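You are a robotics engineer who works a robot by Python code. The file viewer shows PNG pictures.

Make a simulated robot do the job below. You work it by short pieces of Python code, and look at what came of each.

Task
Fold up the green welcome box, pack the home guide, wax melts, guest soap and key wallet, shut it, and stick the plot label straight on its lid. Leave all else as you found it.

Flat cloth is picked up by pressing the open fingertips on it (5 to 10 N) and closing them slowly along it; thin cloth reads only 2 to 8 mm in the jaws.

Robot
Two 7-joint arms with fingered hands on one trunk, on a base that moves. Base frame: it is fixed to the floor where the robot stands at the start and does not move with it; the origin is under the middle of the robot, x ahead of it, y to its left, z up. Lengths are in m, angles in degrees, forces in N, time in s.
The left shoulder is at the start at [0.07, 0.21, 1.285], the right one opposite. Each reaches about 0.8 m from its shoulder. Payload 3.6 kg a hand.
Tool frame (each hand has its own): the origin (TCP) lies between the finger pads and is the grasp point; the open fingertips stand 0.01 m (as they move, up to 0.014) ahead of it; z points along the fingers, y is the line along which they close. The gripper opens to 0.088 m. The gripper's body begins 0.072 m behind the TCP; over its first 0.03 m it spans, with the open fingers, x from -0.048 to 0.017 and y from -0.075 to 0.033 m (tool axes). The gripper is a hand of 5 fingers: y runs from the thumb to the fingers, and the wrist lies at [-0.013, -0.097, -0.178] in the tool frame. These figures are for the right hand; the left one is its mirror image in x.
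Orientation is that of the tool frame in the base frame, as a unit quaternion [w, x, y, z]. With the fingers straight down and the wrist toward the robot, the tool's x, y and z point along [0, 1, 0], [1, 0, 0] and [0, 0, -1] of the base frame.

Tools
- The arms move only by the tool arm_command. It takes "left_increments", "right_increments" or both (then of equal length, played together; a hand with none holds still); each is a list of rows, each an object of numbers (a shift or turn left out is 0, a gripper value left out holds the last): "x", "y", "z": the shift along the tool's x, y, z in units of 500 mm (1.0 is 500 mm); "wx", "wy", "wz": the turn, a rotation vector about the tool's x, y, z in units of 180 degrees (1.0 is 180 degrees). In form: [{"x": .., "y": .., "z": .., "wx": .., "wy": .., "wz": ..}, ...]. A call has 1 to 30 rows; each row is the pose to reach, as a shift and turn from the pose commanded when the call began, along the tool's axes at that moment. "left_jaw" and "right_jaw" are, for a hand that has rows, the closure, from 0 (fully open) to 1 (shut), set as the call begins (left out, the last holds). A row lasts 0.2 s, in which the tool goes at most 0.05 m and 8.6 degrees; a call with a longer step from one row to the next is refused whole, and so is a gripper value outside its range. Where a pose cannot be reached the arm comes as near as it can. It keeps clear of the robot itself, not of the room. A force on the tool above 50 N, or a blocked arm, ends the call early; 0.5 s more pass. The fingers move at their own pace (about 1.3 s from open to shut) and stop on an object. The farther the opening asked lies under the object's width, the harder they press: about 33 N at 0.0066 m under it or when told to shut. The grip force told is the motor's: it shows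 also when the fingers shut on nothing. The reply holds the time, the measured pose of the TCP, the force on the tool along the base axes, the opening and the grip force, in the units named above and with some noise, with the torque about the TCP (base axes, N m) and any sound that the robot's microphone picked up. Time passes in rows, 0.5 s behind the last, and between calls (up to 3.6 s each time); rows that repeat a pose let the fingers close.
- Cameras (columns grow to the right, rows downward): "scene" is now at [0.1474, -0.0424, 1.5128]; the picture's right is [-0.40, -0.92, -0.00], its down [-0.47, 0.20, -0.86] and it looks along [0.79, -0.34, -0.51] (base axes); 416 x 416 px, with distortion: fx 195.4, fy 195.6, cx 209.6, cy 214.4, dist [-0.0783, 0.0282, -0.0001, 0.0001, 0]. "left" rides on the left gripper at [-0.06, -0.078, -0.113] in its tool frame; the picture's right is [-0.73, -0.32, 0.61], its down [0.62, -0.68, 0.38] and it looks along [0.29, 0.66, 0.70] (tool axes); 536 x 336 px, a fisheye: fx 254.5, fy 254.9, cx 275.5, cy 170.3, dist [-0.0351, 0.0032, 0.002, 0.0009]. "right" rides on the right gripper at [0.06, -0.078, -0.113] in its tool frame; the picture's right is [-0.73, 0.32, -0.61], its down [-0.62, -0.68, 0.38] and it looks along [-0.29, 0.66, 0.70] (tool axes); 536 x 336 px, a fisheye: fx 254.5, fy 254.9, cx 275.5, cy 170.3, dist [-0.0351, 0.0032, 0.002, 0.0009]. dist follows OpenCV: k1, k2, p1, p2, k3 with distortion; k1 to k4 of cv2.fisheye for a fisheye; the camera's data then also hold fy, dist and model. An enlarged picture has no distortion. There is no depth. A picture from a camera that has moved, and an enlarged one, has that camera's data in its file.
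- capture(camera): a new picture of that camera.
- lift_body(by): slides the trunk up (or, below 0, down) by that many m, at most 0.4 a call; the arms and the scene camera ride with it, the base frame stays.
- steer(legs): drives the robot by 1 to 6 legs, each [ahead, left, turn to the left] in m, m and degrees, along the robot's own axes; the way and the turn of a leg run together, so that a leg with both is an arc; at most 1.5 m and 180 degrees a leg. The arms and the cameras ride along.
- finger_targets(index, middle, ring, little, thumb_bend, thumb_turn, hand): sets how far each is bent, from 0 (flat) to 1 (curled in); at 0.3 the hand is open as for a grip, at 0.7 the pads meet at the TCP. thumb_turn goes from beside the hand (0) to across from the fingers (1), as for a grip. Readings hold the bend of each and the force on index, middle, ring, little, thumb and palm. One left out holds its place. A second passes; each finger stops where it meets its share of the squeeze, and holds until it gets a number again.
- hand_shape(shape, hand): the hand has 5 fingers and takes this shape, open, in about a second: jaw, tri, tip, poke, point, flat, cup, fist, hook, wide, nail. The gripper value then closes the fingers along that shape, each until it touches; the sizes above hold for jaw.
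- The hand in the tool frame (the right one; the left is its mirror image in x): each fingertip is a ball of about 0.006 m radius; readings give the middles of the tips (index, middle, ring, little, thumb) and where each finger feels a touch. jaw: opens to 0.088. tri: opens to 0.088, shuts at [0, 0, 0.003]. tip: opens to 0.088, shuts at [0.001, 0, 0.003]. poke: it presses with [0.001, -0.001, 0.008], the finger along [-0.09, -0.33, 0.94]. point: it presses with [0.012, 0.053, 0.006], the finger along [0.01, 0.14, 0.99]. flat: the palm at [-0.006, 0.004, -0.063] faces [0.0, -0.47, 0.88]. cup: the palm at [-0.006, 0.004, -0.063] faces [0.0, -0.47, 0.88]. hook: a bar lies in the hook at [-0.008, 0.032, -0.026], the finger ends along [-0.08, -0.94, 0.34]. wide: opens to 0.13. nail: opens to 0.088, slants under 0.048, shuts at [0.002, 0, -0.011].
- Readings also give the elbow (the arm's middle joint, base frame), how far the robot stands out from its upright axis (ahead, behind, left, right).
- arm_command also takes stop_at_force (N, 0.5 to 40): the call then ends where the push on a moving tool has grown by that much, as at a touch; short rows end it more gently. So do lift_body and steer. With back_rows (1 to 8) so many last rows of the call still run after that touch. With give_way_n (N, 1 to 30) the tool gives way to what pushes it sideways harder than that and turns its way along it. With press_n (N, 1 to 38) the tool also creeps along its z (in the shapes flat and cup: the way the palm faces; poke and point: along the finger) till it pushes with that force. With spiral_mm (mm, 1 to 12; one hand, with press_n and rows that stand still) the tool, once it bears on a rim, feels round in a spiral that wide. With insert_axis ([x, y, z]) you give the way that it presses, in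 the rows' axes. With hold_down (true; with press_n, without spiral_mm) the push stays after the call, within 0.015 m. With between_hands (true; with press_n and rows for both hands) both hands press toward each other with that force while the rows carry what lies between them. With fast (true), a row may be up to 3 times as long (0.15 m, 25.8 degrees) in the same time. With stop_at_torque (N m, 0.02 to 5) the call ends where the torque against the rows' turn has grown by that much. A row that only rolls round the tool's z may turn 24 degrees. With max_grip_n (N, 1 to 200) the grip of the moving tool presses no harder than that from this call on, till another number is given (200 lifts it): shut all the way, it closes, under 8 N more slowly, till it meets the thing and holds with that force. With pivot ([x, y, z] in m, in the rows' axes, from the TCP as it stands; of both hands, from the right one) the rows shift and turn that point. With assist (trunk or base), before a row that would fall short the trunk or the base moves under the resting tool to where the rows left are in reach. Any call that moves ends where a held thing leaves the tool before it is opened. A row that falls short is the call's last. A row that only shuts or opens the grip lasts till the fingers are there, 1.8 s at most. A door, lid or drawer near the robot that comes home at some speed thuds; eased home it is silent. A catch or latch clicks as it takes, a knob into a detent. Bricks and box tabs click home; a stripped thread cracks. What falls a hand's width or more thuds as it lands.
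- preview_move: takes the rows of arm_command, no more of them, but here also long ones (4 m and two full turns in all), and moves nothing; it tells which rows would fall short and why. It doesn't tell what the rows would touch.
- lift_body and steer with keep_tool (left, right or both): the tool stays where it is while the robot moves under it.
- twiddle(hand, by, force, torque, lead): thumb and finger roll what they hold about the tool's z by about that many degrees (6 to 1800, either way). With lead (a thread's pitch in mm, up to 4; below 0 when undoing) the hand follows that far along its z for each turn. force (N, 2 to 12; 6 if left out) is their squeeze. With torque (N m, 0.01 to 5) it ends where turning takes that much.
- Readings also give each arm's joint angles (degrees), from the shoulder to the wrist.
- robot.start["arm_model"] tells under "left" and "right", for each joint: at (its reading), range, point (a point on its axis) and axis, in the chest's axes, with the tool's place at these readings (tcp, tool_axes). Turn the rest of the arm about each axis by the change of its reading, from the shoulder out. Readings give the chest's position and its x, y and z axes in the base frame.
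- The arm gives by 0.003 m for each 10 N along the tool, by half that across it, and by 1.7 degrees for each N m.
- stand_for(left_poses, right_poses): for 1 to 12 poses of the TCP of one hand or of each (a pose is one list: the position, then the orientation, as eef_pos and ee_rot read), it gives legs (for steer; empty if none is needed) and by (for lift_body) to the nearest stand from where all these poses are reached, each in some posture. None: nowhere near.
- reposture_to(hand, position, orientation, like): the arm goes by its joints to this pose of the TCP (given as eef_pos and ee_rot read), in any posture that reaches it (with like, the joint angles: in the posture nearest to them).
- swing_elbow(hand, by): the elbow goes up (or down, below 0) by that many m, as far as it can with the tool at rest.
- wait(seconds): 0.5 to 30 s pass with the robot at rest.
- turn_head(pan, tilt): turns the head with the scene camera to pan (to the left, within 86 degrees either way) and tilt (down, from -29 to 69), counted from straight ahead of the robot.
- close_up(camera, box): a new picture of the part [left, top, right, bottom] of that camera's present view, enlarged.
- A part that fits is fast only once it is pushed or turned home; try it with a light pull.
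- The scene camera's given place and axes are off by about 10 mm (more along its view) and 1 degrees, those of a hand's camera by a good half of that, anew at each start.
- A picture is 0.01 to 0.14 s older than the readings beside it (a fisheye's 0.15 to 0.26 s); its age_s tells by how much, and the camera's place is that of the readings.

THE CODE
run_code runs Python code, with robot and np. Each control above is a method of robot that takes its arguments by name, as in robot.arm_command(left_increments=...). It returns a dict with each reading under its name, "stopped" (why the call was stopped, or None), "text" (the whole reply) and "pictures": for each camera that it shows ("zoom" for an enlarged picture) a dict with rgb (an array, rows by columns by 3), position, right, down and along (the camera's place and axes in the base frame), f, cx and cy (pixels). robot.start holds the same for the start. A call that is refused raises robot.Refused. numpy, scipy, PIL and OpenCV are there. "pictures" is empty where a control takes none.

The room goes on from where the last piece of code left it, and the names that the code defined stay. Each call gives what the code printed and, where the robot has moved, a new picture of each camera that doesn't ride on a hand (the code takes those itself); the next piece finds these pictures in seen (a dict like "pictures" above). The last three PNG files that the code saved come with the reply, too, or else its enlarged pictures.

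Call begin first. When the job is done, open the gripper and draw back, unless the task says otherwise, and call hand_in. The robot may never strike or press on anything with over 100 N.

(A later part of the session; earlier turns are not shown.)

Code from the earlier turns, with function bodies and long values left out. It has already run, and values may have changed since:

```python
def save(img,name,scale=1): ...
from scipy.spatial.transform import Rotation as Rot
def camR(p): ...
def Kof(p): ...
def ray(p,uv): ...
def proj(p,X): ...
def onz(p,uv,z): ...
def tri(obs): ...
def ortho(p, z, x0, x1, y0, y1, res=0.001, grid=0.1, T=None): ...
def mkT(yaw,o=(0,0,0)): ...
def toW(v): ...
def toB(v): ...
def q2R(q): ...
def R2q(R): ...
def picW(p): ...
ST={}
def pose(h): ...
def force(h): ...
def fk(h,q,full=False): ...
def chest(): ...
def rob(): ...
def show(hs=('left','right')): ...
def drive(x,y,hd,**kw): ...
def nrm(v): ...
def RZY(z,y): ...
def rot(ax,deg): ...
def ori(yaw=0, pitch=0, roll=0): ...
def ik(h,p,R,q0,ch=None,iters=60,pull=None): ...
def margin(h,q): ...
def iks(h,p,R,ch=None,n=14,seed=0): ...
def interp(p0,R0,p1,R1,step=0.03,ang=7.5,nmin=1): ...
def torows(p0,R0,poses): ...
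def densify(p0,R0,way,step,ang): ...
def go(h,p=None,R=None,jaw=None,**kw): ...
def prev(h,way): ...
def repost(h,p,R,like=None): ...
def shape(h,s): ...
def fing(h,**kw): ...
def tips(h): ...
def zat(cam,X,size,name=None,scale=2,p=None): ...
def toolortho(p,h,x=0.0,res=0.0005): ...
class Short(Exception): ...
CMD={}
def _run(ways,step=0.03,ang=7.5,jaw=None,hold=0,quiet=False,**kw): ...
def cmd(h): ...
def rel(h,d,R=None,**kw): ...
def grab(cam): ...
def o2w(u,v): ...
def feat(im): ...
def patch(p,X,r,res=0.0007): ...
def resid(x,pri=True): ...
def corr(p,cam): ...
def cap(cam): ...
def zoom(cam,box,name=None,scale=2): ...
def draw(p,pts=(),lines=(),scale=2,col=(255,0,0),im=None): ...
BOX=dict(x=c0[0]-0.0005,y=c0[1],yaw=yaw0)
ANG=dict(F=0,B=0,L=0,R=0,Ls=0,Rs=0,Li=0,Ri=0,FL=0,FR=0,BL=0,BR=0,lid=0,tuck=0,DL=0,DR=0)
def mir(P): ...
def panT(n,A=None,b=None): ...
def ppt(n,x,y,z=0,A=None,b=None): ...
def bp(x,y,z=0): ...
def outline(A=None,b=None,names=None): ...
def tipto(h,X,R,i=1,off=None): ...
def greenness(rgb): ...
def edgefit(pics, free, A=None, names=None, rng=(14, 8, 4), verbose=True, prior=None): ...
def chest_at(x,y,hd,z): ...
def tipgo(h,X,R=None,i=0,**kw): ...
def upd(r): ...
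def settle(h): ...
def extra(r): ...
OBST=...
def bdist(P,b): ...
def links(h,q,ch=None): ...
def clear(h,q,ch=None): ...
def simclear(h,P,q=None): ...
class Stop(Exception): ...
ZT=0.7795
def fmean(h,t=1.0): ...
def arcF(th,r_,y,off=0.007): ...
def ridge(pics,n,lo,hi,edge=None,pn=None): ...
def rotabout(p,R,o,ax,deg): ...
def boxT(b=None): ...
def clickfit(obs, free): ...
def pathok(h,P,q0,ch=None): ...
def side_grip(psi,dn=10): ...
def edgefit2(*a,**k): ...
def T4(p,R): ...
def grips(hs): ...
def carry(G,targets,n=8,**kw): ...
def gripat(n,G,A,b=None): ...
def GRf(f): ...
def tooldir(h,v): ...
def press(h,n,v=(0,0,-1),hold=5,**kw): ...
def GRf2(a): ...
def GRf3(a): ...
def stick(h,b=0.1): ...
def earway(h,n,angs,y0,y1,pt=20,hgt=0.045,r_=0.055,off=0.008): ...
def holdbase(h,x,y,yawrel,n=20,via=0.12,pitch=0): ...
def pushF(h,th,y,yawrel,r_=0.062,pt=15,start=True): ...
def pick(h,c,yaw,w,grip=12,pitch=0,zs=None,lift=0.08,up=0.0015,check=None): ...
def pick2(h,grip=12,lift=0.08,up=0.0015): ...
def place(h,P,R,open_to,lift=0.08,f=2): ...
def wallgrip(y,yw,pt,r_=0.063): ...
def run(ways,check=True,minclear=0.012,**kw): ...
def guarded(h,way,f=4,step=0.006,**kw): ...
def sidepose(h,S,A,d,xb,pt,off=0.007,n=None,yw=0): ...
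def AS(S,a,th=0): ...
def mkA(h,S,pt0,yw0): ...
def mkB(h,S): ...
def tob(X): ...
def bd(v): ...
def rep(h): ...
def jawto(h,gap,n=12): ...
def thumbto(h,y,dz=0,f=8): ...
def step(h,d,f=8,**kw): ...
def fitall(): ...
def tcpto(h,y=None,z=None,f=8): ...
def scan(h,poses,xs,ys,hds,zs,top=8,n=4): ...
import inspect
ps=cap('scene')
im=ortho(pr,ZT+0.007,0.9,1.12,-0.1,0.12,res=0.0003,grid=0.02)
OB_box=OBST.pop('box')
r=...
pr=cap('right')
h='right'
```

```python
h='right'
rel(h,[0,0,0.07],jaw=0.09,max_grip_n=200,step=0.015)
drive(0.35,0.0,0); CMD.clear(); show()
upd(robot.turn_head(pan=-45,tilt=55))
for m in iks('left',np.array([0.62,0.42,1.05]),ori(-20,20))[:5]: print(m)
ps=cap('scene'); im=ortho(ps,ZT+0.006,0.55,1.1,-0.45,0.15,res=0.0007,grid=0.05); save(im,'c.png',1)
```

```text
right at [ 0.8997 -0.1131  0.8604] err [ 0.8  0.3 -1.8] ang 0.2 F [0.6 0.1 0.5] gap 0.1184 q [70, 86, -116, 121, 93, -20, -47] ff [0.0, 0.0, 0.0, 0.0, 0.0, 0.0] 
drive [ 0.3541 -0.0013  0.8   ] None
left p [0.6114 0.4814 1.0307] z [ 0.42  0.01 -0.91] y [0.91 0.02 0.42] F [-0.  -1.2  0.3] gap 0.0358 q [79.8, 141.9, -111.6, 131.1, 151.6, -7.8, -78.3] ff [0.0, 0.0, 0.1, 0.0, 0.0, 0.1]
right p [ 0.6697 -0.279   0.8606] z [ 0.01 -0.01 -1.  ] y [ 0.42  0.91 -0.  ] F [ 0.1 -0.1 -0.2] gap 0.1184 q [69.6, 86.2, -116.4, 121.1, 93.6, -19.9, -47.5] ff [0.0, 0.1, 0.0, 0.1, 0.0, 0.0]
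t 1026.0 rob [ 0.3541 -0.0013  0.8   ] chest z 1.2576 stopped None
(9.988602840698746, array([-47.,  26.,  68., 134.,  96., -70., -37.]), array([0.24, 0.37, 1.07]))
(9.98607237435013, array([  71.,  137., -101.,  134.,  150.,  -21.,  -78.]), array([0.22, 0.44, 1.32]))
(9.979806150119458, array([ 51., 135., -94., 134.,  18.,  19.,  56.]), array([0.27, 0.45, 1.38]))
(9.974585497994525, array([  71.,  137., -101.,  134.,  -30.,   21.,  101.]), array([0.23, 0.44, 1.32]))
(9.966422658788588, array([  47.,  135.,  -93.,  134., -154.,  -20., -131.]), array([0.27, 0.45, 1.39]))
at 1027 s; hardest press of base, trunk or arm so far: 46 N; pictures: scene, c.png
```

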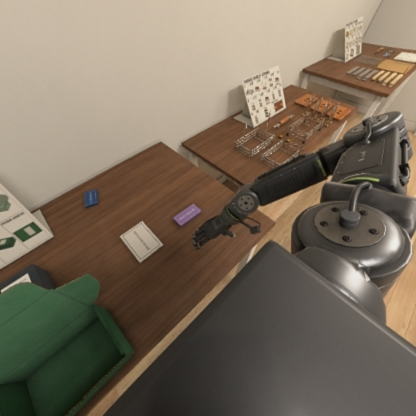

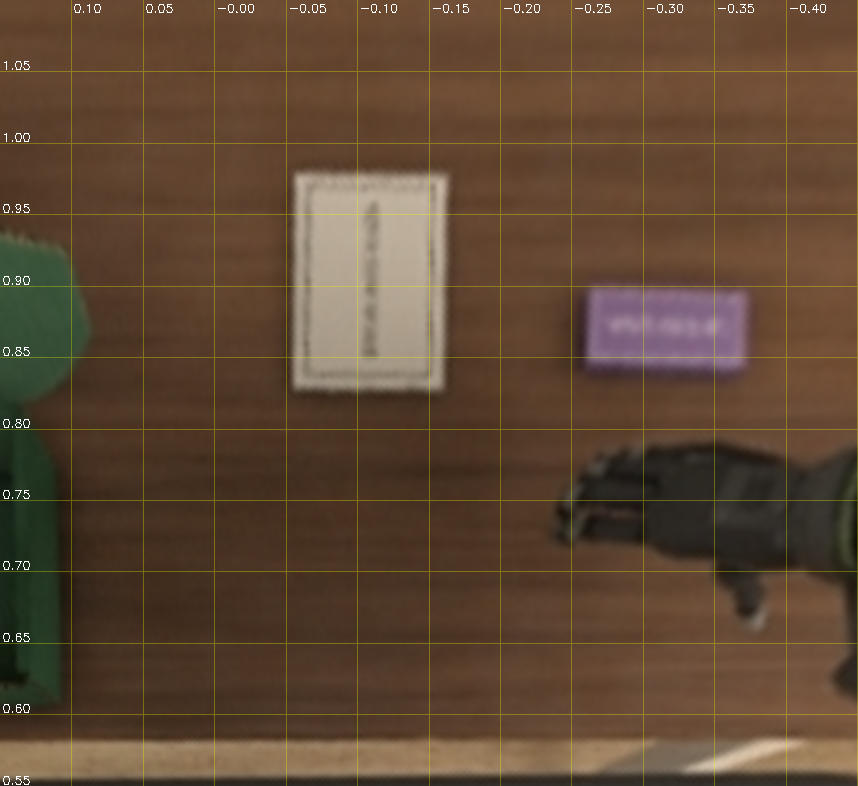

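```python
h='right'
gc=np.array([0.903,-0.109]); R=ori(89.5)
P=np.array([gc[0]+0.012,gc[1],0.80])
run({h:[(P+[0,0,0.06],R)]},step=0.03)
go(h,P,R,step=0.012,hold=2)
rel(h,[0,0,-0.03],step=0.003,stop_at_force=2,minclear=0)
rel(h,[0,0,0],jaw=0.24,max_grip_n=4,hold=8,press_n=2,minclear=0)
print(tips(h),ST.get('right_touch'))
p0,R0=pose(h)
run({h:[(np.array([0.66,-0.11,p0[2]]),ori(90))]},step=0.01,ang=3,press_n=2,minclear=0)
pr=cap('right'); save(pr['rgb'],'a.png',2)
im=ortho(pr,ZT,0.5,0.75,-0.25,0.03,res=0.0004,grid=0.02); save(im,'c.png',1)
for pit in (75,88):
    print('palm-down',pit); scan('right',[(np.array([0.57,-0.11,0.783]),ori(0,pit)),(np.array([0.50,-0.11,0.783]),ori(0,pit)),(np.array([0.55,-0.11,0.9]),ori(0,60))],[-0.1,0.0,0.1],[0.0,0.15,0.3],[-40,-20,0],[0.9,1.0,1.1],top=4)
```

```text
right at [ 0.9164 -0.1071  0.8596] err [ 1.4  1.9 -0.4] ang 0.3 F [ 0.1 -0.2  0.1] gap 0.1184 q [69, 29, -96, 60, 121, -52, -76] ff [0.0, 0.1, 0.1, 0.0, 0.0, 0.0] 
right at [ 0.9144 -0.1071  0.8024] err [-0.6  1.9  2.4] ang 0.6 F [ 0.8 -0.4 -1. ] gap 0.1184 q [63, 23, -95, 48, 124, -51, -86] ff [0.1, 0.0, 0.0, 0.1, 0.0, 0.1] 
  > ["stopped in row 10 (right hand): the force on the tool changed by as much as was asked; the commanded pose now lies on the row's line, as far along as the tool got"]
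right at [ 0.9161 -0.1096  0.7796] err [ 1.7 -2.5  7.2] ang 0.1 F [ 0.2 -0.2  0.4] gap 0.1185 q [60, 19, -92, 38, 124, -53, -92] ff [0.0, 0.2, 0.1, 0.0, 0.1, 0.0] STOP
right at [ 0.9167 -0.11    0.7833] err [ 0.6 -0.4  3.7] ang 0.3 F [-0.4 -0.3  3.1] gap 0.0957 q [60, 19, -93, 40, 124, -53, -91] ff [2.7, 0.4, 1.5, 0.0, 4.6, 0.1] 
[[ 0.9111 -0.052   0.785 ]
 [ 0.9257 -0.0511  0.7856]
 [ 0.94   -0.0536  0.7854]
 [ 0.9529 -0.0609  0.8007]
 [ 0.9174 -0.167   0.785 ]] [[0.0052, 0.0527, -0.0023], [-0.008, 0.0617, 0.0045], [-0.0225, 0.0523, -0.0018], None, [-0.0003, -0.0532, -0.0013]]
right at [ 0.6585 -0.1078  0.7831] err [-1.5  2.2 -0.2] ang 0.2 F [ 0.8 -0.8  2.7] gap 0.0959 q [55, 52, -110, 112, 66, -24, -28] ff [2.4, 0.1, 1.5, 0.0, 4.5, 0.0] 
palm-down 75
(34.3, (-0.1, 0.3, -20, 0.9), 35, 0.057, [54, 25, -48, 60, 55, 21, -4])
(33.1, (0.1, 0.3, -40, 1.0), 38, 0.055, [36, 26, -54, 80, 44, 26, -1])
(32.9, (0.0, 0.3, -20, 1.1), 34, 0.055, [34, 26, -51, 51, 43, 47, 4])
(32.7, (0.0, 0.3, -20, 1.0), 41, 0.054, [32, 35, -43, 76, 55, 29, -9])
palm-down 88
(33.1, (0.0, 0.3, -20, 0.9), 37, 0.055, [36, 36, -41, 81, 57, 34, -11])
(32.0, (0.1, 0.3, -40, 1.0), 35, 0.053, [36, 20, -56, 67, 38, 46, 4])
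(31.4, (0.1, 0.3, -40, 0.9), 34, 0.052, [39, 25, -51, 85, 48, 30, -4])
(31.1, (-0.1, 0.3, -20, 0.9), 38, 0.052, [55, 19, -52, 45, 46, 42, 5])
at 1043 s; hardest press of base, trunk or arm so far: 46 N; pictures: scene, a.png, c.png
```

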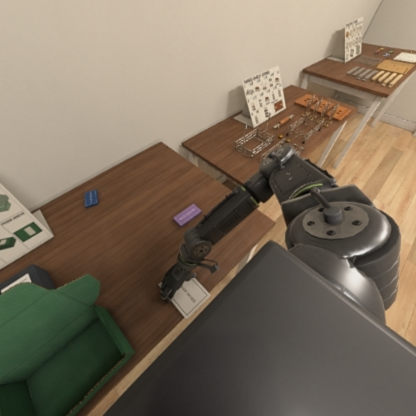

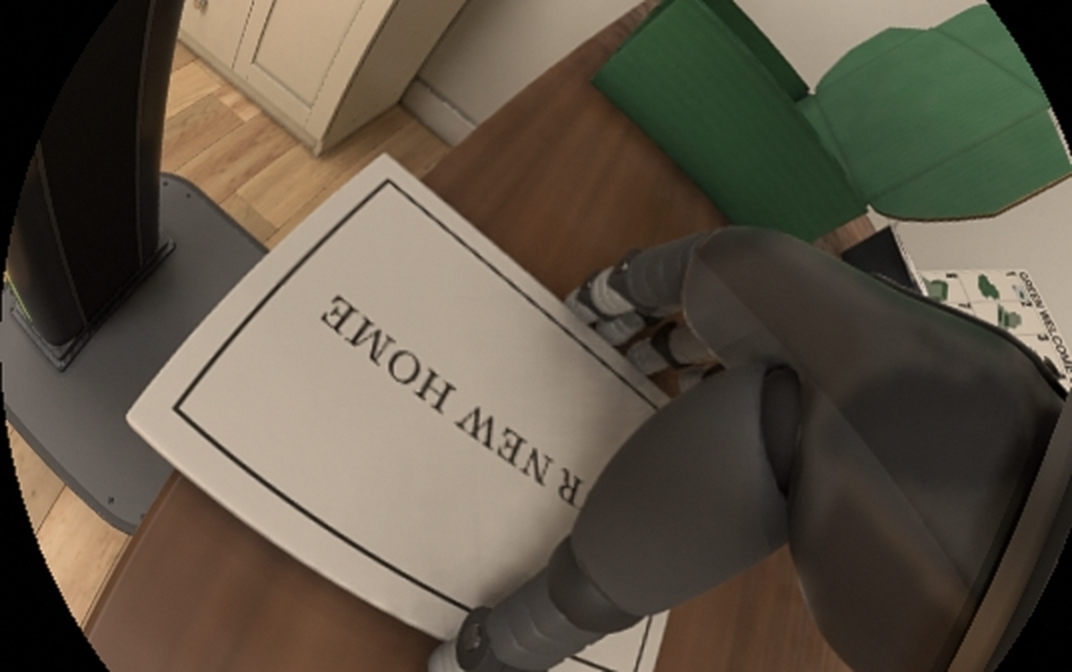

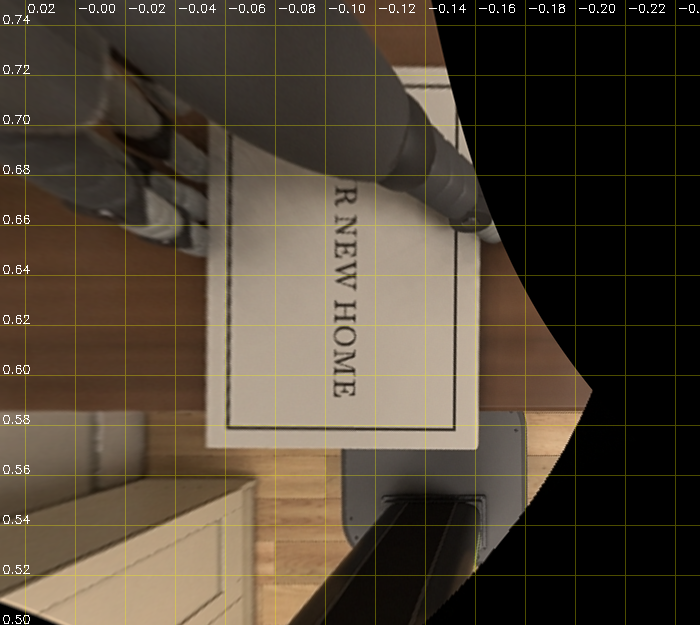

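```python
h='right'
p0,R0=pose(h)
run({h:[(np.array([p0[0]-0.033,p0[1],p0[2]]),ori(90))]},step=0.005,ang=3,press_n=2,minclear=0)
try: rel(h,[0,0,0.001],jaw=0.06,hold=4,minclear=0,quiet=True)
except Stop as e: print(e)
rel(h,[0,0,0.02],step=0.006,minclear=0,quiet=True); rel(h,[0,0,0.06],step=0.02,max_grip_n=200)
pr=cap('right')
im=ortho(pr,ZT+0.005,0.5,0.75,-0.25,0.03,res=0.0004,grid=0.02); save(im,'c.png',1)
for pit in (80,):
    print('palm-down',pit); scan('right',[(np.array([0.57,-0.11,0.783]),ori(0,pit)),(np.array([0.50,-0.11,0.783]),ori(0,pit)),(np.array([0.55,-0.11,0.9]),ori(0,60))],[0.0,0.1,0.2],[0.0,0.1,0.2],[-40,-20,0],[1.1,1.2],top=8)
OB_box=OBST.pop('box')
print('layin'); scan('right',[(np.array([0.68,0.25,0.88]),ori(90,42)),(np.array([0.68,0.23,0.81]),ori(90,5)),(np.array([0.66,0.15,1.0]),ori(90,42))],[0.1,0.2,0.3],[0.0,0.1,0.2],[0,25,50],[1.1,1.25],top=8)
OBST['box']=OB_box
```

```text
right at [ 0.6257 -0.1079  0.785 ] err [ 0.2 -0.1  1.9] ang 0.3 F [1.1 0.2 1.9] gap 0.096 q [50, 55, -107, 117, 55, -25, -21] ff [2.3, 0.0, 1.5, 0.0, 4.3, 0.1] 
right at [ 0.6259 -0.1087  0.8661] err [-0.2 -2.   0.5] ang 0.0 F [-0.9  0.6  0.2] gap 0.124 q [56, 62, -103, 131, 58, -34, -18] ff [0.1, 0.0, 0.0, 0.1, 0.0, 0.0] 
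palm-down 80
(27.7, (0.1, 0.2, -40, 1.1), 28, 0.053, [26, 11, -58, 64, 34, 45, -5])
(27.2, (0.0, 0.2, -20, 1.1), 27, 0.055, [33, 21, -62, 58, 59, 54, -15])
(24.5, (0.0, 0.0, 0, 1.1), 25, 0.055, [10, 16, -40, 79, 59, 52, -45])
(23.3, (0.0, 0.2, 0, 1.1), 23, 0.055, [8, 38, -34, 77, 60, 54, -21])
(22.1, (0.0, 0.1, 0, 1.1), 22, 0.053, [8, 27, -35, 81, 60, 51, -34])
(21.2, (0.1, 0.2, -20, 1.1), 21, 0.054, [11, 30, -44, 82, 48, 48, -18])
(19.9, (0.2, 0.1, -40, 1.2), 20, 0.053, [8, 8, -58, 59, 24, 60, -10])
(19.5, (0.2, 0.0, -40, 1.2), 20, 0.054, [2, -1, -60, 57, 21, 61, -19])
layin
(13.7, (0.1, 0.2, 0, 1.1), 27, 0.023, [75, 21, -94, 58, -9, 50, 80])
(13.6, (0.1, 0.0, 25, 1.1), 24, 0.023, [59, 31, -66, 72, 134, -30, -74])
(13.6, (0.1, 0.0, 25, 1.25), 28, 0.023, [45, 14, -49, 42, 134, -46, -103])
(13.6, (0.2, 0.2, 50, 1.25), 19, 0.023, [-26, 85, -36, 102, 46, 48, 9])
(13.6, (0.3, 0.1, 0, 1.1), 16, 0.023, [59, 27, -84, 109, 102, -15, -41])
(13.5, (0.1, 0.1, 0, 1.1), 14, 0.023, [78, 5, -100, 47, -1, 46, 78])
(13.5, (0.2, 0.1, 0, 1.1), 30, 0.022, [58, 19, -72, 85, 124, -33, -67])
(13.5, (0.2, 0.2, 0, 1.25), 18, 0.023, [41, 24, -66, 69, 137, -47, -100])
at 1050 s; hardest press of base, trunk or arm so far: 46 N; pictures: scene, c.png
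```

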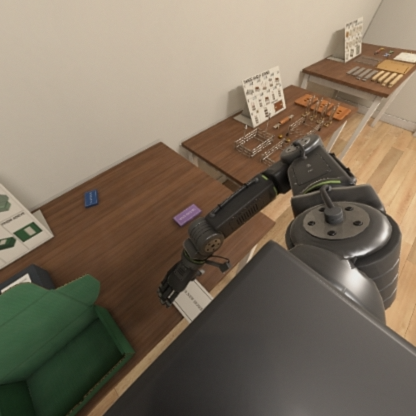

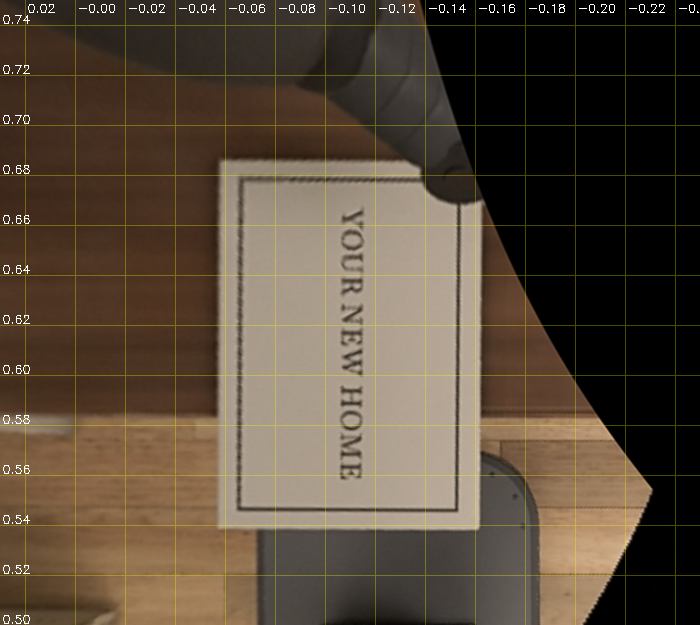

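```python
h='right'
drive(0.0,0.0,0); CMD.clear()
shape(h,'jaw')
upd(robot.lift_body(by=-0.15)); CMD.clear(); show()
P=np.array([0.46,-0.11,0.79]); R=ori(0,82)
S=iks(h,P,R,n=12)
for m in S[:5]: print(m)
repost(h,P,R,like=[5,20,-40,90,59,52,-45]); CMD.clear()
upd(robot.turn_head(pan=-5,tilt=35))
```

```text
drive [ 0.0195  0.0057 -0.2   ] None
left p [0.285  0.4834 0.8804] z [ 0.42  0.01 -0.91] y [0.91 0.01 0.42] F [ 0.1 -0.   0.8] gap 0.0358 q [80.0, 141.8, -111.9, 131.0, 151.4, -7.7, -78.3] ff [0.0, 0.1, 0.1, 0.0, 0.0, 0.1]
right p [ 0.292  -0.1069  0.7168] z [ 0.    0.01 -1.  ] y [0.01 1.   0.01] F [-0.2 -0.2 -0.7] gap 0.0876 q [56.2, 61.8, -103.3, 131.3, 58.4, -34.3, -17.5] ff [0.0, 0.0, 0.0, 0.1, 0.0, 0.0]
t 1056.3 rob [ 0.0195  0.0057 -0.2   ] chest z 1.1085 stopped None
(27.422986635884783, array([-20.,   4., -19.,  98.,  22.,  46., -28.]), array([ 0.01, -0.22,  0.81]))
(21.548330066578828, array([-10.,  22., -41.,  98.,  53.,  59., -49.]), array([ 0.06, -0.3 ,  0.82]))
(9.714394089605923, array([-24., -13.,  -3.,  98., -13.,  44.,  -1.]), array([-0.  , -0.13,  0.82]))
(8.818364999128177, array([-24., -14.,  -2.,  98., -15.,  45.,   0.]), array([-0.  , -0.13,  0.82]))
(2.982904502493252, array([-24., -20.,   4.,  98., -25.,  47.,   8.]), array([ 0.  , -0.1 ,  0.83]))
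Traceback (most recent call last):
  File "code125", line 8, in <module>
    repost(h,P,R,like=[5,20,-40,90,59,52,-45]); CMD.clear()
    ~~~~~~^^^^^^^^^^^^^^^^^^^^^^^^^^^^^^^^^^^^
  File "code10", line 81, in repost
    r=upd(robot.reposture_to(hand=h,position=[float(v) for v in toB(p)],orientation=R2q(RW@R),**kw)); print(extra(r)); show((h,)); return r
          ~~~~~~~~~~~~~~~~~~^^^^^^^^^^^^^^^^^^^^^^^^^^^^^^^^^^^^^^^^^^^^^^^^^^^^^^^^^^^^^^^^^^^^^^^
Refused: it found no way there; nothing moved
at 1056 s; hardest press of base, trunk or arm so far: 46 N; pictures: scene
```

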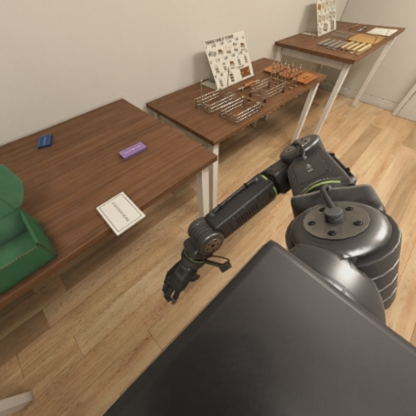

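```python
h='right'
run({h:[(np.array([0.40,-0.17,0.70]),ori(30,35)),(np.array([0.47,-0.11,0.785]),ori(0,84))]},jaw={h:0.5},step=0.03)
upd(robot.turn_head(pan=-15,tilt=40))
ps=cap('scene'); pr=cap('right'); save(pr['rgb'],'a.png',2)
print(tips(h))
im=ortho(ps,ZT+0.005,0.45,0.75,-0.25,0.03,res=0.0004,grid=0.02); save(im,'c.png',1)
```

```text
right at [ 0.4683 -0.1114  0.7823] err [-1.7 -1.4 -2.7] ang 0.3 F [-0.4 -1.3 -0.6] gap 0.043 q [-15, 11, -28, 94, 34, 53, -35] ff [0.0, 0.0, 0.0, 0.0, 0.0, 0.0] 
[[ 0.4734 -0.1063  0.8093]
 [ 0.4741 -0.1208  0.8088]
 [ 0.4711 -0.1342  0.8101]
 [ 0.4611 -0.1468  0.8141]
 [ 0.4681 -0.1118  0.7538]]
at 1064 s; hardest press of base, trunk or arm so far: 46 N; pictures: scene, a.png, c.png
```

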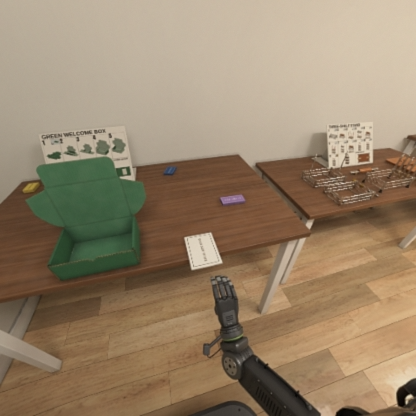

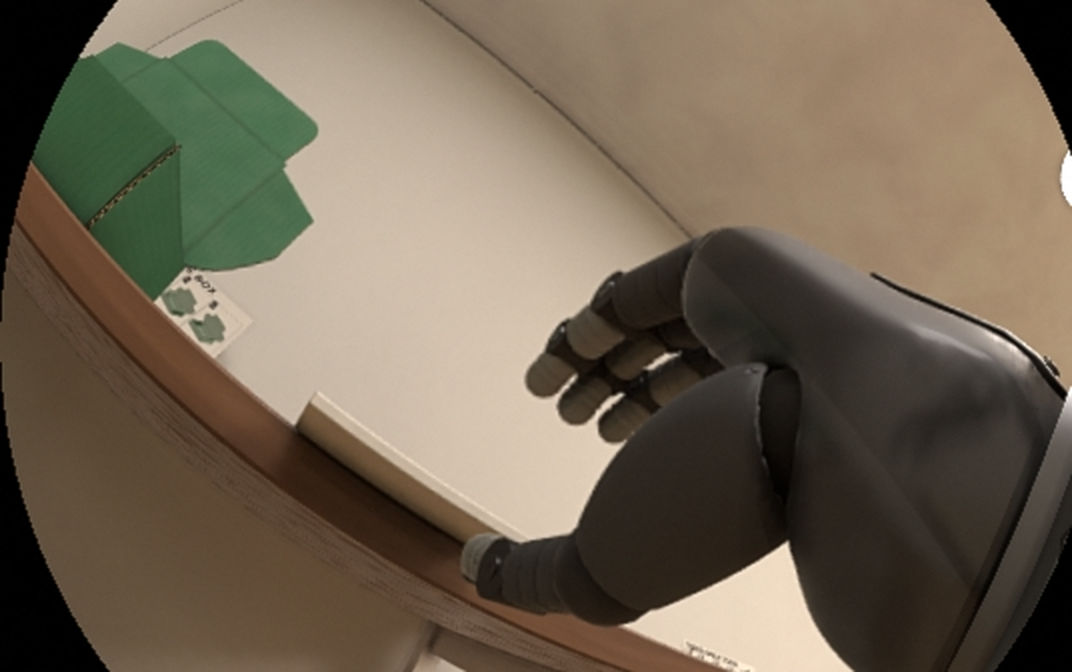

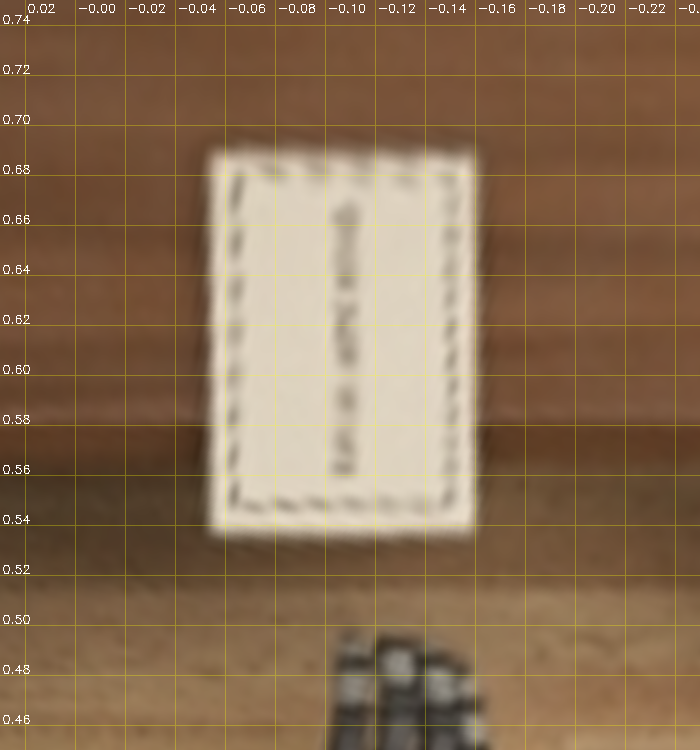

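```python
h='right'
R=ori(0,85)
guarded(h,[(np.array([0.52,-0.108,0.783]),R)],f=4,step=0.012,minclear=0)
guarded(h,[(np.array([0.570,-0.108,0.7825]),R)],f=4,step=0.006,minclear=0,hold=1)
rel(h,[0,0,0],jaw=1,max_grip_n=20,hold=6,minclear=0); print(ST.get('right_touch'),ST['right_fingertips'])
rel(h,[0,0,0.015],step=0.004,minclear=0); print(ST.get('right_touch'))
pr=cap('right'); save(pr['rgb'],'a.png',2)
```

```text
right at [ 0.5204 -0.1061  0.7818] err [ 0.4  1.9 -1.2] ang 0.5 F [0.2 0.5 0.2] gap 0.043 q [-6, 9, -27, 85, 34, 52, -33] ff [0.0, 0.0, 0.0, 0.0, 0.0, 0.0] 
right at [ 0.5692 -0.1082  0.7838] err [-0.8 -0.2  1.3] ang 0.3 F [ 0.4 -0.  -0.7] gap 0.043 q [3, 7, -26, 76, 34, 52, -30] ff [0.0, 0.0, 0.0, 0.1, 0.1, 0.0] 
right at [ 0.5692 -0.1073  0.785 ] err [-0.   0.9  1.2] ang 0.5 F [-0.3  1.5  4.1] gap 0.0002 q [3, 7, -26, 76, 34, 52, -30] ff [9.6, 8.4, 3.3, 1.8, 19.3, 0.0] 
[[0.002, 0.0016, 0.0037], [-0.0118, 0.0016, 0.0037], [-0.0235, 0.0006, 0.0007], [-0.0375, -0.0011, -0.0086], [-0.0005, -0.0041, 0.0019]] [[0.002, 0.0052, 0.0029], [-0.012, 0.0044, 0.004], [-0.0232, 0.0049, 0.0003], [-0.0373, 0.0029, -0.01], [-0.0006, -0.0073, 0.0028]]
right at [ 0.5694 -0.1091  0.7963] err [ 0.2 -0.9 -2.5] ang 0.1 F [-0.2 -0.2 -0.4] gap 0.0002 q [2, 7, -26, 80, 34, 49, -32] ff [11.6, 7.3, 0.9, 0.0, 19.7, 0.1] 
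[[0.004, 0.0038, 0.0039], [-0.0112, 0.001, 0.0045], [-0.0219, -0.0023, -0.0002], None, [-0.0003, -0.0026, 0.0023]]
at 1074 s; hardest press of base, trunk or arm so far: 46 N; pictures: scene, a.png
```

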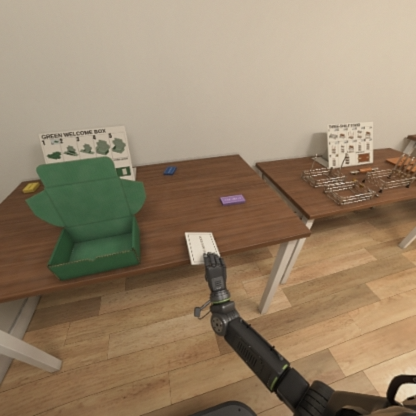

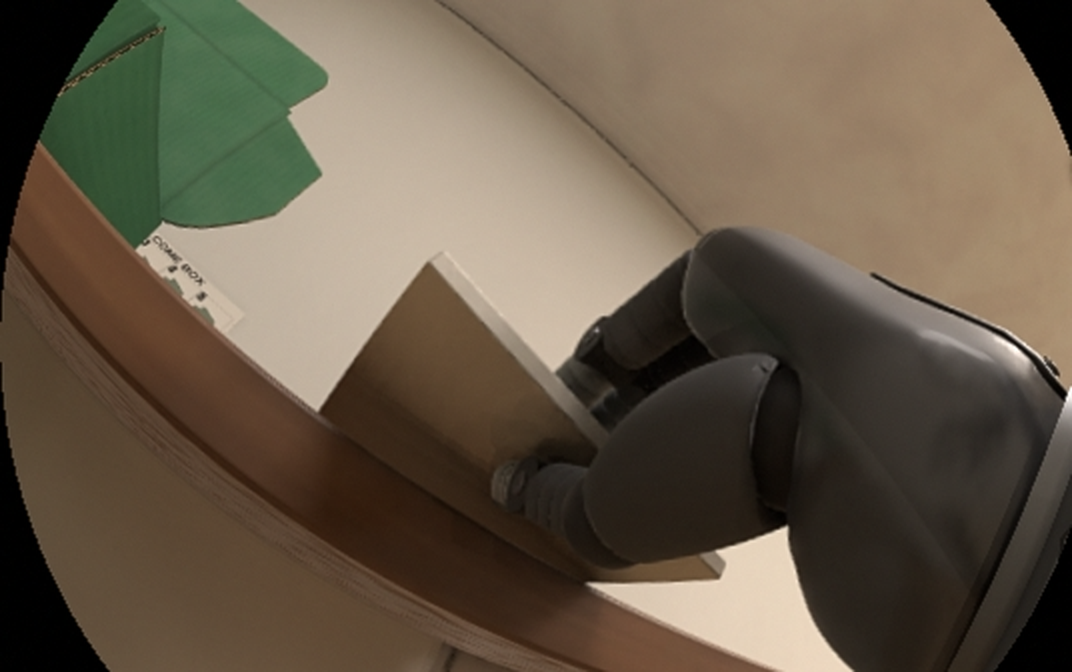

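```python
h='right'
run({h:[(np.array([0.575,-0.108,0.86]),ori(0,65)),(np.array([0.58,-0.108,0.93]),ori(0,45))]},step=0.012,ang=4,minclear=0)
print(ST.get('right_touch'),ST['right_fingertips'])
pr=cap('right'); save(pr['rgb'],'a.png',2)
z=zat('scene',np.array([0.62,-0.108,0.89]),110,'b.png')
```

```text
right at [ 0.5782 -0.1077  0.9317] err [-1.8  0.3  1.7] ang 0.3 F [ 0.4  0.2 -1. ] gap 0.0002 q [19, 21, -33, 125, 157, 64, -136] ff [11.4, 7.3, 0.5, 0.1, 19.9, 0.0] 
[[0.0029, 0.0043, 0.0033], [-0.0101, 0.0011, 0.0027], [-0.0222, -0.0013, -0.0008], None, [-0.0009, -0.0029, 0.0028]] [[0.0014, 0.0072, 0.0032], [-0.0112, 0.0046, 0.0039], [-0.0228, 0.0014, 0.0006], [-0.0354, 0.0011, -0.0104], [-0.0001, -0.0074, 0.0023]]
at 1077 s; hardest press of base, trunk or arm so far: 46 N; pictures: scene, a.png, b.png
```

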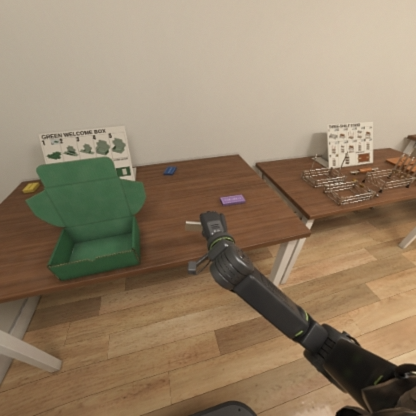

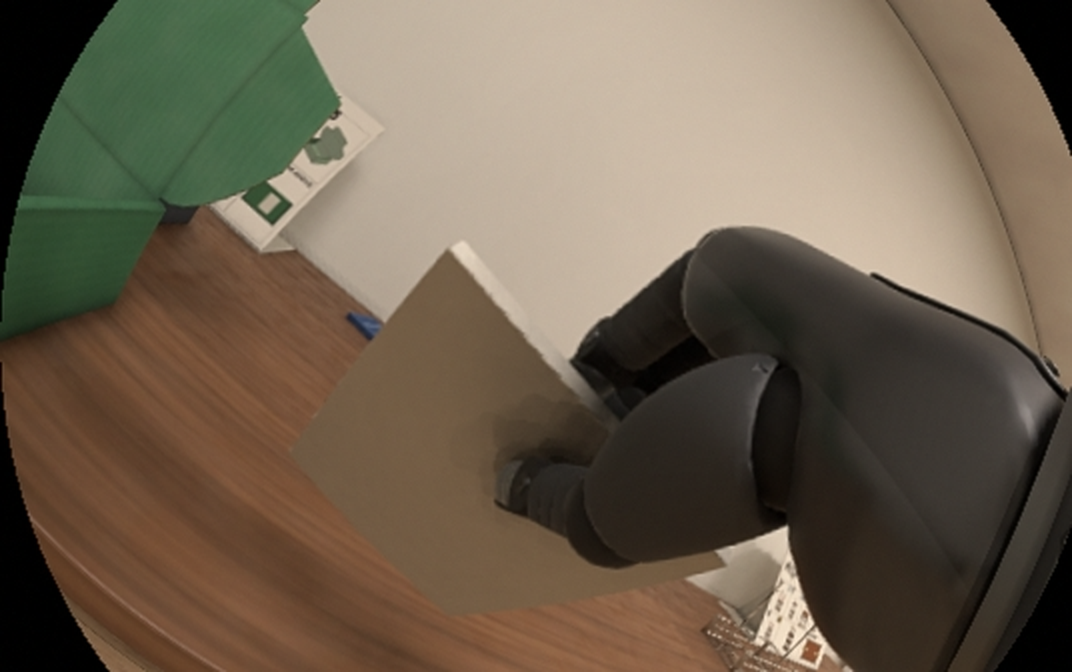

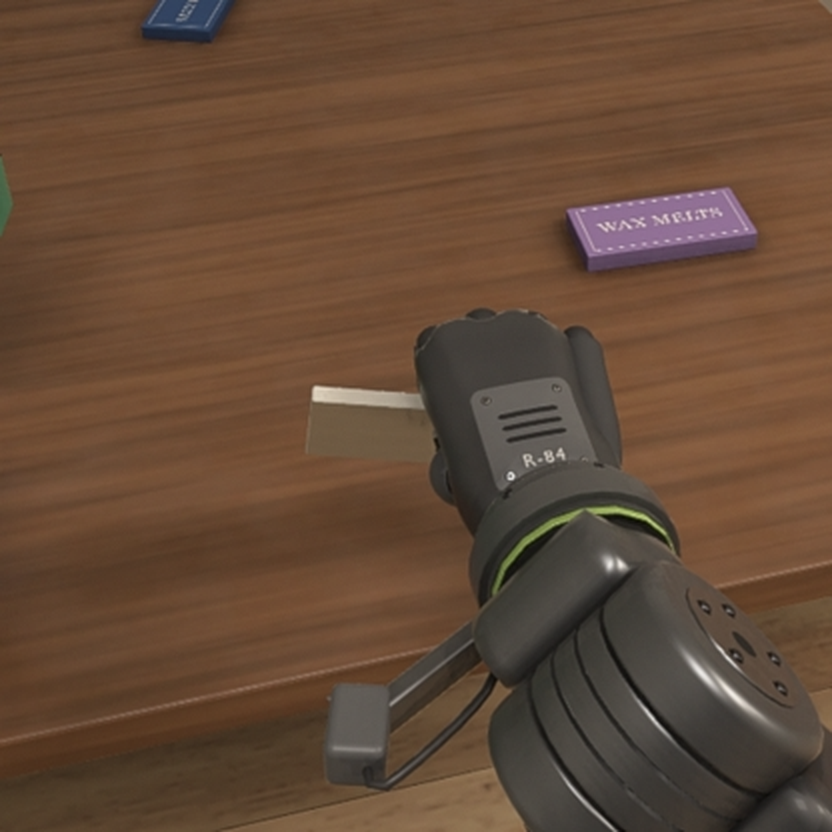

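```python
from scipy.optimize import least_squares
def pnp(p,obj,uv,T0):
    def f(v):
        R=Rot.from_rotvec(v[3:]).as_matrix()@T0[:3,:3]; X=obj@R.T+T0[:3,3]+v[:3]
        return (proj(p,X)-uv).ravel()
    s=least_squares(f,np.zeros(6)); T=np.eye(4); T[:3,:3]=Rot.from_rotvec(s.x[3:]).as_matrix()@T0[:3,:3]; T[:3,3]=T0[:3,3]+s.x[:3]
    return T,np.abs(s.fun).max()
p,R=pose('right')
# guide frame: same axes as tool (x across, y normal toward fingers, z along)
obj=np.array([[0.052,0,-0.074],[0.052,0,0.074],[-0.052,0,0.074],[-0.052,0,-0.074]])
uv=np.array([[448,250],[292,456],[452,614],[725,566]])/2-0.25
T0=np.eye(4); T0[:3,:3]=R; T0[:3,3]=p+R@[0,0,0.043]
TG,e=pnp(pr,obj,uv,T0); Tt=np.eye(4); Tt[:3,:3]=R; Tt[:3,3]=p
GT=np.linalg.inv(Tt)@TG; print(GT,e,Rot.from_matrix(GT[:3,:3]).as_rotvec(degrees=True))
print(obj@TG[:3,:3].T+TG[:3,3])
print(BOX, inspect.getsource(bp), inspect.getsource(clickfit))
```

```text
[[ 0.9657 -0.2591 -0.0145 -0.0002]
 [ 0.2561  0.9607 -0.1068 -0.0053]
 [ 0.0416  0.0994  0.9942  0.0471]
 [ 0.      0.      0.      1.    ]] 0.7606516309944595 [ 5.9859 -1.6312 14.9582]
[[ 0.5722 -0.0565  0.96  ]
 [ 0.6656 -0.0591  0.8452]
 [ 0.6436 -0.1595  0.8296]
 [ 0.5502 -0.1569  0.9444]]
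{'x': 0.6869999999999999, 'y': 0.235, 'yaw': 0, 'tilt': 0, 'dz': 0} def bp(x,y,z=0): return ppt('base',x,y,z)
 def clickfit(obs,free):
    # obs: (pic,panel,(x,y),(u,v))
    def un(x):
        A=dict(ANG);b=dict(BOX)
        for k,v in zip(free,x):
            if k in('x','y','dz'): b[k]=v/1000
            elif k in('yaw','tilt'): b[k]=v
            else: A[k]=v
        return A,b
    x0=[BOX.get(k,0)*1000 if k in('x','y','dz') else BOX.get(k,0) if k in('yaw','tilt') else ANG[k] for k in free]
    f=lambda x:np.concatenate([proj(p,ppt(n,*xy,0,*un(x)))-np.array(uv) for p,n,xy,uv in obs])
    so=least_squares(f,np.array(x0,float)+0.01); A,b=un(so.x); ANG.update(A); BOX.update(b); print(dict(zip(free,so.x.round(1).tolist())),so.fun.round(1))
at 1077 s; hardest press of base, trunk or arm so far: 46 N; pictures: none, as the robot has not moved
```

```python
h='right'
def gpose(alpha,far,yaw=90):
    RG=ori(yaw,90-alpha); T=np.eye(4); T[:3,:3]=RG; T[:3,3]=np.array(far)-RG[:,2]*0.074
    Tt=T@np.linalg.inv(GT); return Tt[:3,3],Tt[:3,:3]
Pg,Rg=gpose(52,bp(0.003,0.100,0.003)); print(Pg,Rg)
run({h:[(np.array([0.56,-0.08,1.0]),ori(30,40)),(np.array([0.56,-0.05,1.0]),Rg)]},step=0.02,ang=5)
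print(ST.get('right_touch'))
r=upd(robot.steer(legs=[[0.16,0.09,0]],keep_tool='right')); print(extra(r)); CMD.clear(); show()
```

```text
[0.6904 0.2605 0.8804] [[-0.9657 -0.2561 -0.0416]
 [-0.2131  0.6913  0.6904]
 [-0.148   0.6756 -0.7222]]
Traceback (most recent call last):
  File "code130", line 6, in <module>
    run({h:[(np.array([0.56,-0.08,1.0]),ori(30,40)),(np.array([0.56,-0.05,1.0]),Rg)]},step=0.02,ang=5)
    ~~~^^^^^^^^^^^^^^^^^^^^^^^^^^^^^^^^^^^^^^^^^^^^^^^^^^^^^^^^^^^^^^^^^^^^^^^^^^^^^^^^^^^^^^^^^^^^^^^
  File "code66", line 8, in run
    if 'every row is in reach' not in t: raise Short(t.split('\n')[0])
                                         ^^^^^^^^^^^^^^^^^^^^^^^^^^^^^
Short: right hand would fall short: row 2, 3, 4, 5, 6, 7, 8, 9, 10, 11, 12, 13, 14, 15, 16, 17, 18, 19, 20, 21, 22 (row 2: joint 5 at its end (1 is at the shoulder); short by 0.01 m and 4.0 degrees; another posture of the arm reaches the last pose; with assist the robot looks for a place from which the rows are in reach)
at 1077 s; hardest press of base, trunk or arm so far: 46 N; pictures: scene
```

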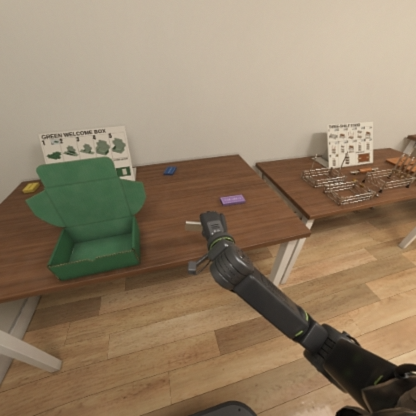

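```python
h='right'
r=upd(robot.lift_body(by=0.15,keep_tool='right')); print(extra(r)); CMD.clear(); show((h,))
r=upd(robot.swing_elbow(hand=h,by=0.15)); print(extra(r)); CMD.clear(); show((h,)); print(ST.get('right_touch'))
```

```text
[]
right p [ 0.5792 -0.1072  0.932 ] z [ 0.71 -0.   -0.71] y [ 0.71 -0.    0.71] F [-0.2  0.4 -1. ] gap 0.0002 q [5.0, 17.2, -32.1, 106.4, 133.9, 40.0, -117.4] ff [12.8, 4.4, 1.8, 1.4, 21.0, 0.0]
t 1080.2 rob [ 0.0195  0.0057 -0.2   ] chest z 1.2549 stopped None
[]
right p [ 0.5814 -0.1096  0.9334] z [ 0.71 -0.   -0.7 ] y [ 0.7  -0.    0.71] F [-0.4  0.5 -0.9] gap 0.0002 q [57.2, 38.3, -102.3, 106.1, 146.5, 76.1, -69.4] ff [12.6, 4.3, 2.4, 1.3, 21.1, 0.1]
t 1082.0 rob [ 0.0195  0.0057 -0.2   ] chest z 1.2574 stopped None
[[0.0063, 0.0029, 0.0032], [-0.0076, 0.0001, 0.0042], [-0.0233, -0.0024, 0.001], [-0.0356, -0.0032, -0.0118], [-0.0023, -0.0049, 0.0025]]
at 1082 s; hardest press of base, trunk or arm so far: 46 N; pictures: scene
```

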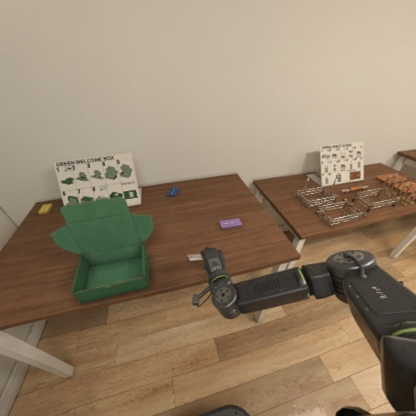

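```python
h='right'
run({h:[(np.array([0.57,-0.09,0.96]),ori(40,42)),(np.array([0.55,-0.03,1.0]),Rg)]},step=0.02,ang=5)
print(ST.get('right_touch'))
r=upd(robot.steer(legs=[[0.17,0.12,0]],keep_tool='right')); print(extra(r)); CMD.clear(); show()
```

```text
right at [ 0.5487 -0.0292  0.9984] err [-1.3  0.8 -1.6] ang 0.6 F [ 0.2 -1.  -1.1] gap 0.0002 q [86, 28, -126, 65, 19, 66, 48] ff [13.1, 3.2, 2.2, 1.0, 20.0, 0.1] 
[[0.0057, 0.0023, 0.003], [-0.0075, -0.0004, 0.0037], [-0.0228, -0.0019, 0.0001], [-0.0356, -0.0045, -0.0114], [0.0003, -0.0043, 0.0025]]
[]
left p [0.4532 0.602  1.0304] z [ 0.42  0.   -0.91] y [0.91 0.01 0.42] F [-0.4 -0.3 -0.3] gap 0.0358 q [80.0, 141.8, -112.1, 130.9, 152.3, -7.7, -79.3] ff [0.1, 0.1, 0.0, 0.0, 0.0, 0.0]
right p [ 0.5459 -0.0344  1.    ] z [-0.05  0.69 -0.72] y [-0.25  0.69  0.68] F [ 0.8 -0.1 -0.9] gap 0.0002 q [95.4, 64.2, -135.0, 106.4, 3.9, 57.6, 41.5] ff [13.2, 3.7, 2.2, 1.0, 20.3, 0.0]
t 1091.8 rob [ 0.1914  0.1195 -0.4   ] chest z 1.2582 stopped None
at 1092 s; hardest press of base, trunk or arm so far: 46 N; pictures: scene
```

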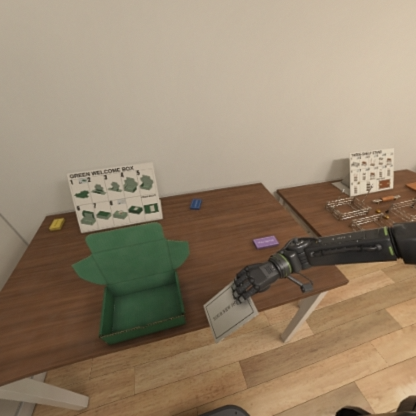

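```python
h='right'
upd(robot.turn_head(pan=10,tilt=48))
pr=cap('right'); p,R=pose(h); Tt=np.eye(4); Tt[:3,:3]=R; Tt[:3,3]=p; TG=Tt@GT
C=obj@TG[:3,:3].T+TG[:3,3]
save(draw(pr,lines=[np.r_[C,C[:1]]]),'a.png')
z=zat('scene',bp(0,0,0.06),150)
save(draw(z,lines=outline(ANG,BOX),scale=2),'b.png')
print(ANG)
```

```text
{'F': 86.5, 'B': 87, 'L': 90, 'R': 90, 'Ls': 90, 'Rs': 90, 'Li': 90, 'Ri': 90, 'FL': 90, 'FR': 90, 'BL': 90, 'BR': 90, 'lid': 1, 'tuck': 0, 'DL': 0, 'DR': 4}
at 1093 s; hardest press of base, trunk or arm so far: 46 N; pictures: scene, a.png, b.png
```

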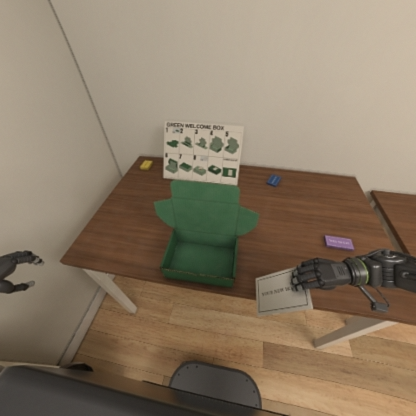

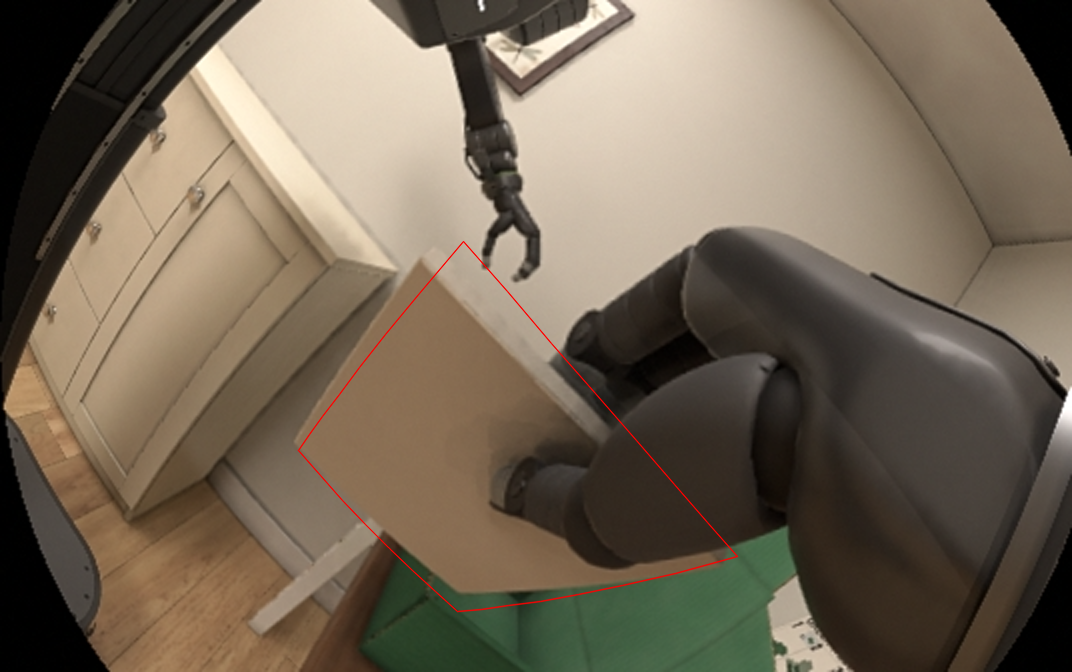

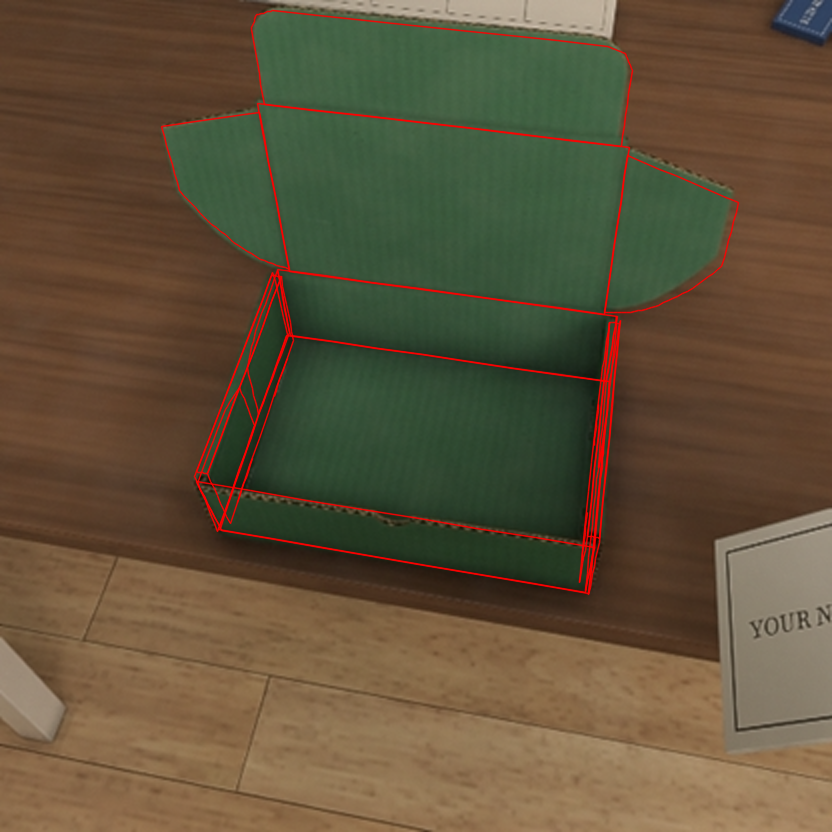

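```python
h='right'
uv=np.array([[423,260],[296,442],[458,591],[716,560]])/2-0.25
TG,e=pnp(pr,obj,uv,TG); GT=np.linalg.inv(Tt)@TG; print(GT,e,Rot.from_matrix(GT[:3,:3]).as_rotvec(degrees=True))
Pg,Rg=gpose(52,bp(0.002,0.100,0.003)); print(Pg,Rg)
OB_box=OBST.pop('box')
run({h:[(np.array([0.66,0.12,0.995]),Rg),(Pg+[0,-0.005,0.105],Rg)]},step=0.02,ang=5)
pr=cap('right'); p,R=pose(h); Tt=np.eye(4); Tt[:3,:3]=R; Tt[:3,3]=p; TG=Tt@GT
C=obj@TG[:3,:3].T+TG[:3,3]; print(C)
save(draw(pr,lines=[np.r_[C,C[:1]]]+outline(ANG,BOX,['base','F','B','L'])),'a.png')
```

```text
[[ 0.9818 -0.1883 -0.0236  0.0023]
 [ 0.1877  0.9819 -0.0255 -0.0042]
 [ 0.0279  0.0206  0.9994  0.0518]
 [ 0.      0.      0.      1.    ]] 0.06445385473509191 [ 1.3301 -1.4846 10.8374]
[0.692  0.2603 0.8858] [[-0.9818 -0.1877 -0.0279]
 [-0.1629  0.758   0.6315]
 [-0.0974  0.6246 -0.7748]]
Traceback (most recent call last):
  File "code134", line 6, in <module>
    run({h:[(np.array([0.66,0.12,0.995]),Rg),(Pg+[0,-0.005,0.105],Rg)]},step=0.02,ang=5)
    ~~~^^^^^^^^^^^^^^^^^^^^^^^^^^^^^^^^^^^^^^^^^^^^^^^^^^^^^^^^^^^^^^^^^^^^^^^^^^^^^^^^^
  File "code66", line 11, in run
    if b[0]<minclear: raise Short('clearance %s %s'%(h,b))
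                      ^^^^^^^^^^^^^^^^^^^^^^^^^^^^^^^^^^^^
Short: clearance right (-0.01243342935179477, 'fore', 'lid')
at 1093 s; hardest press of base, trunk or arm so far: 46 N; pictures: scene
```

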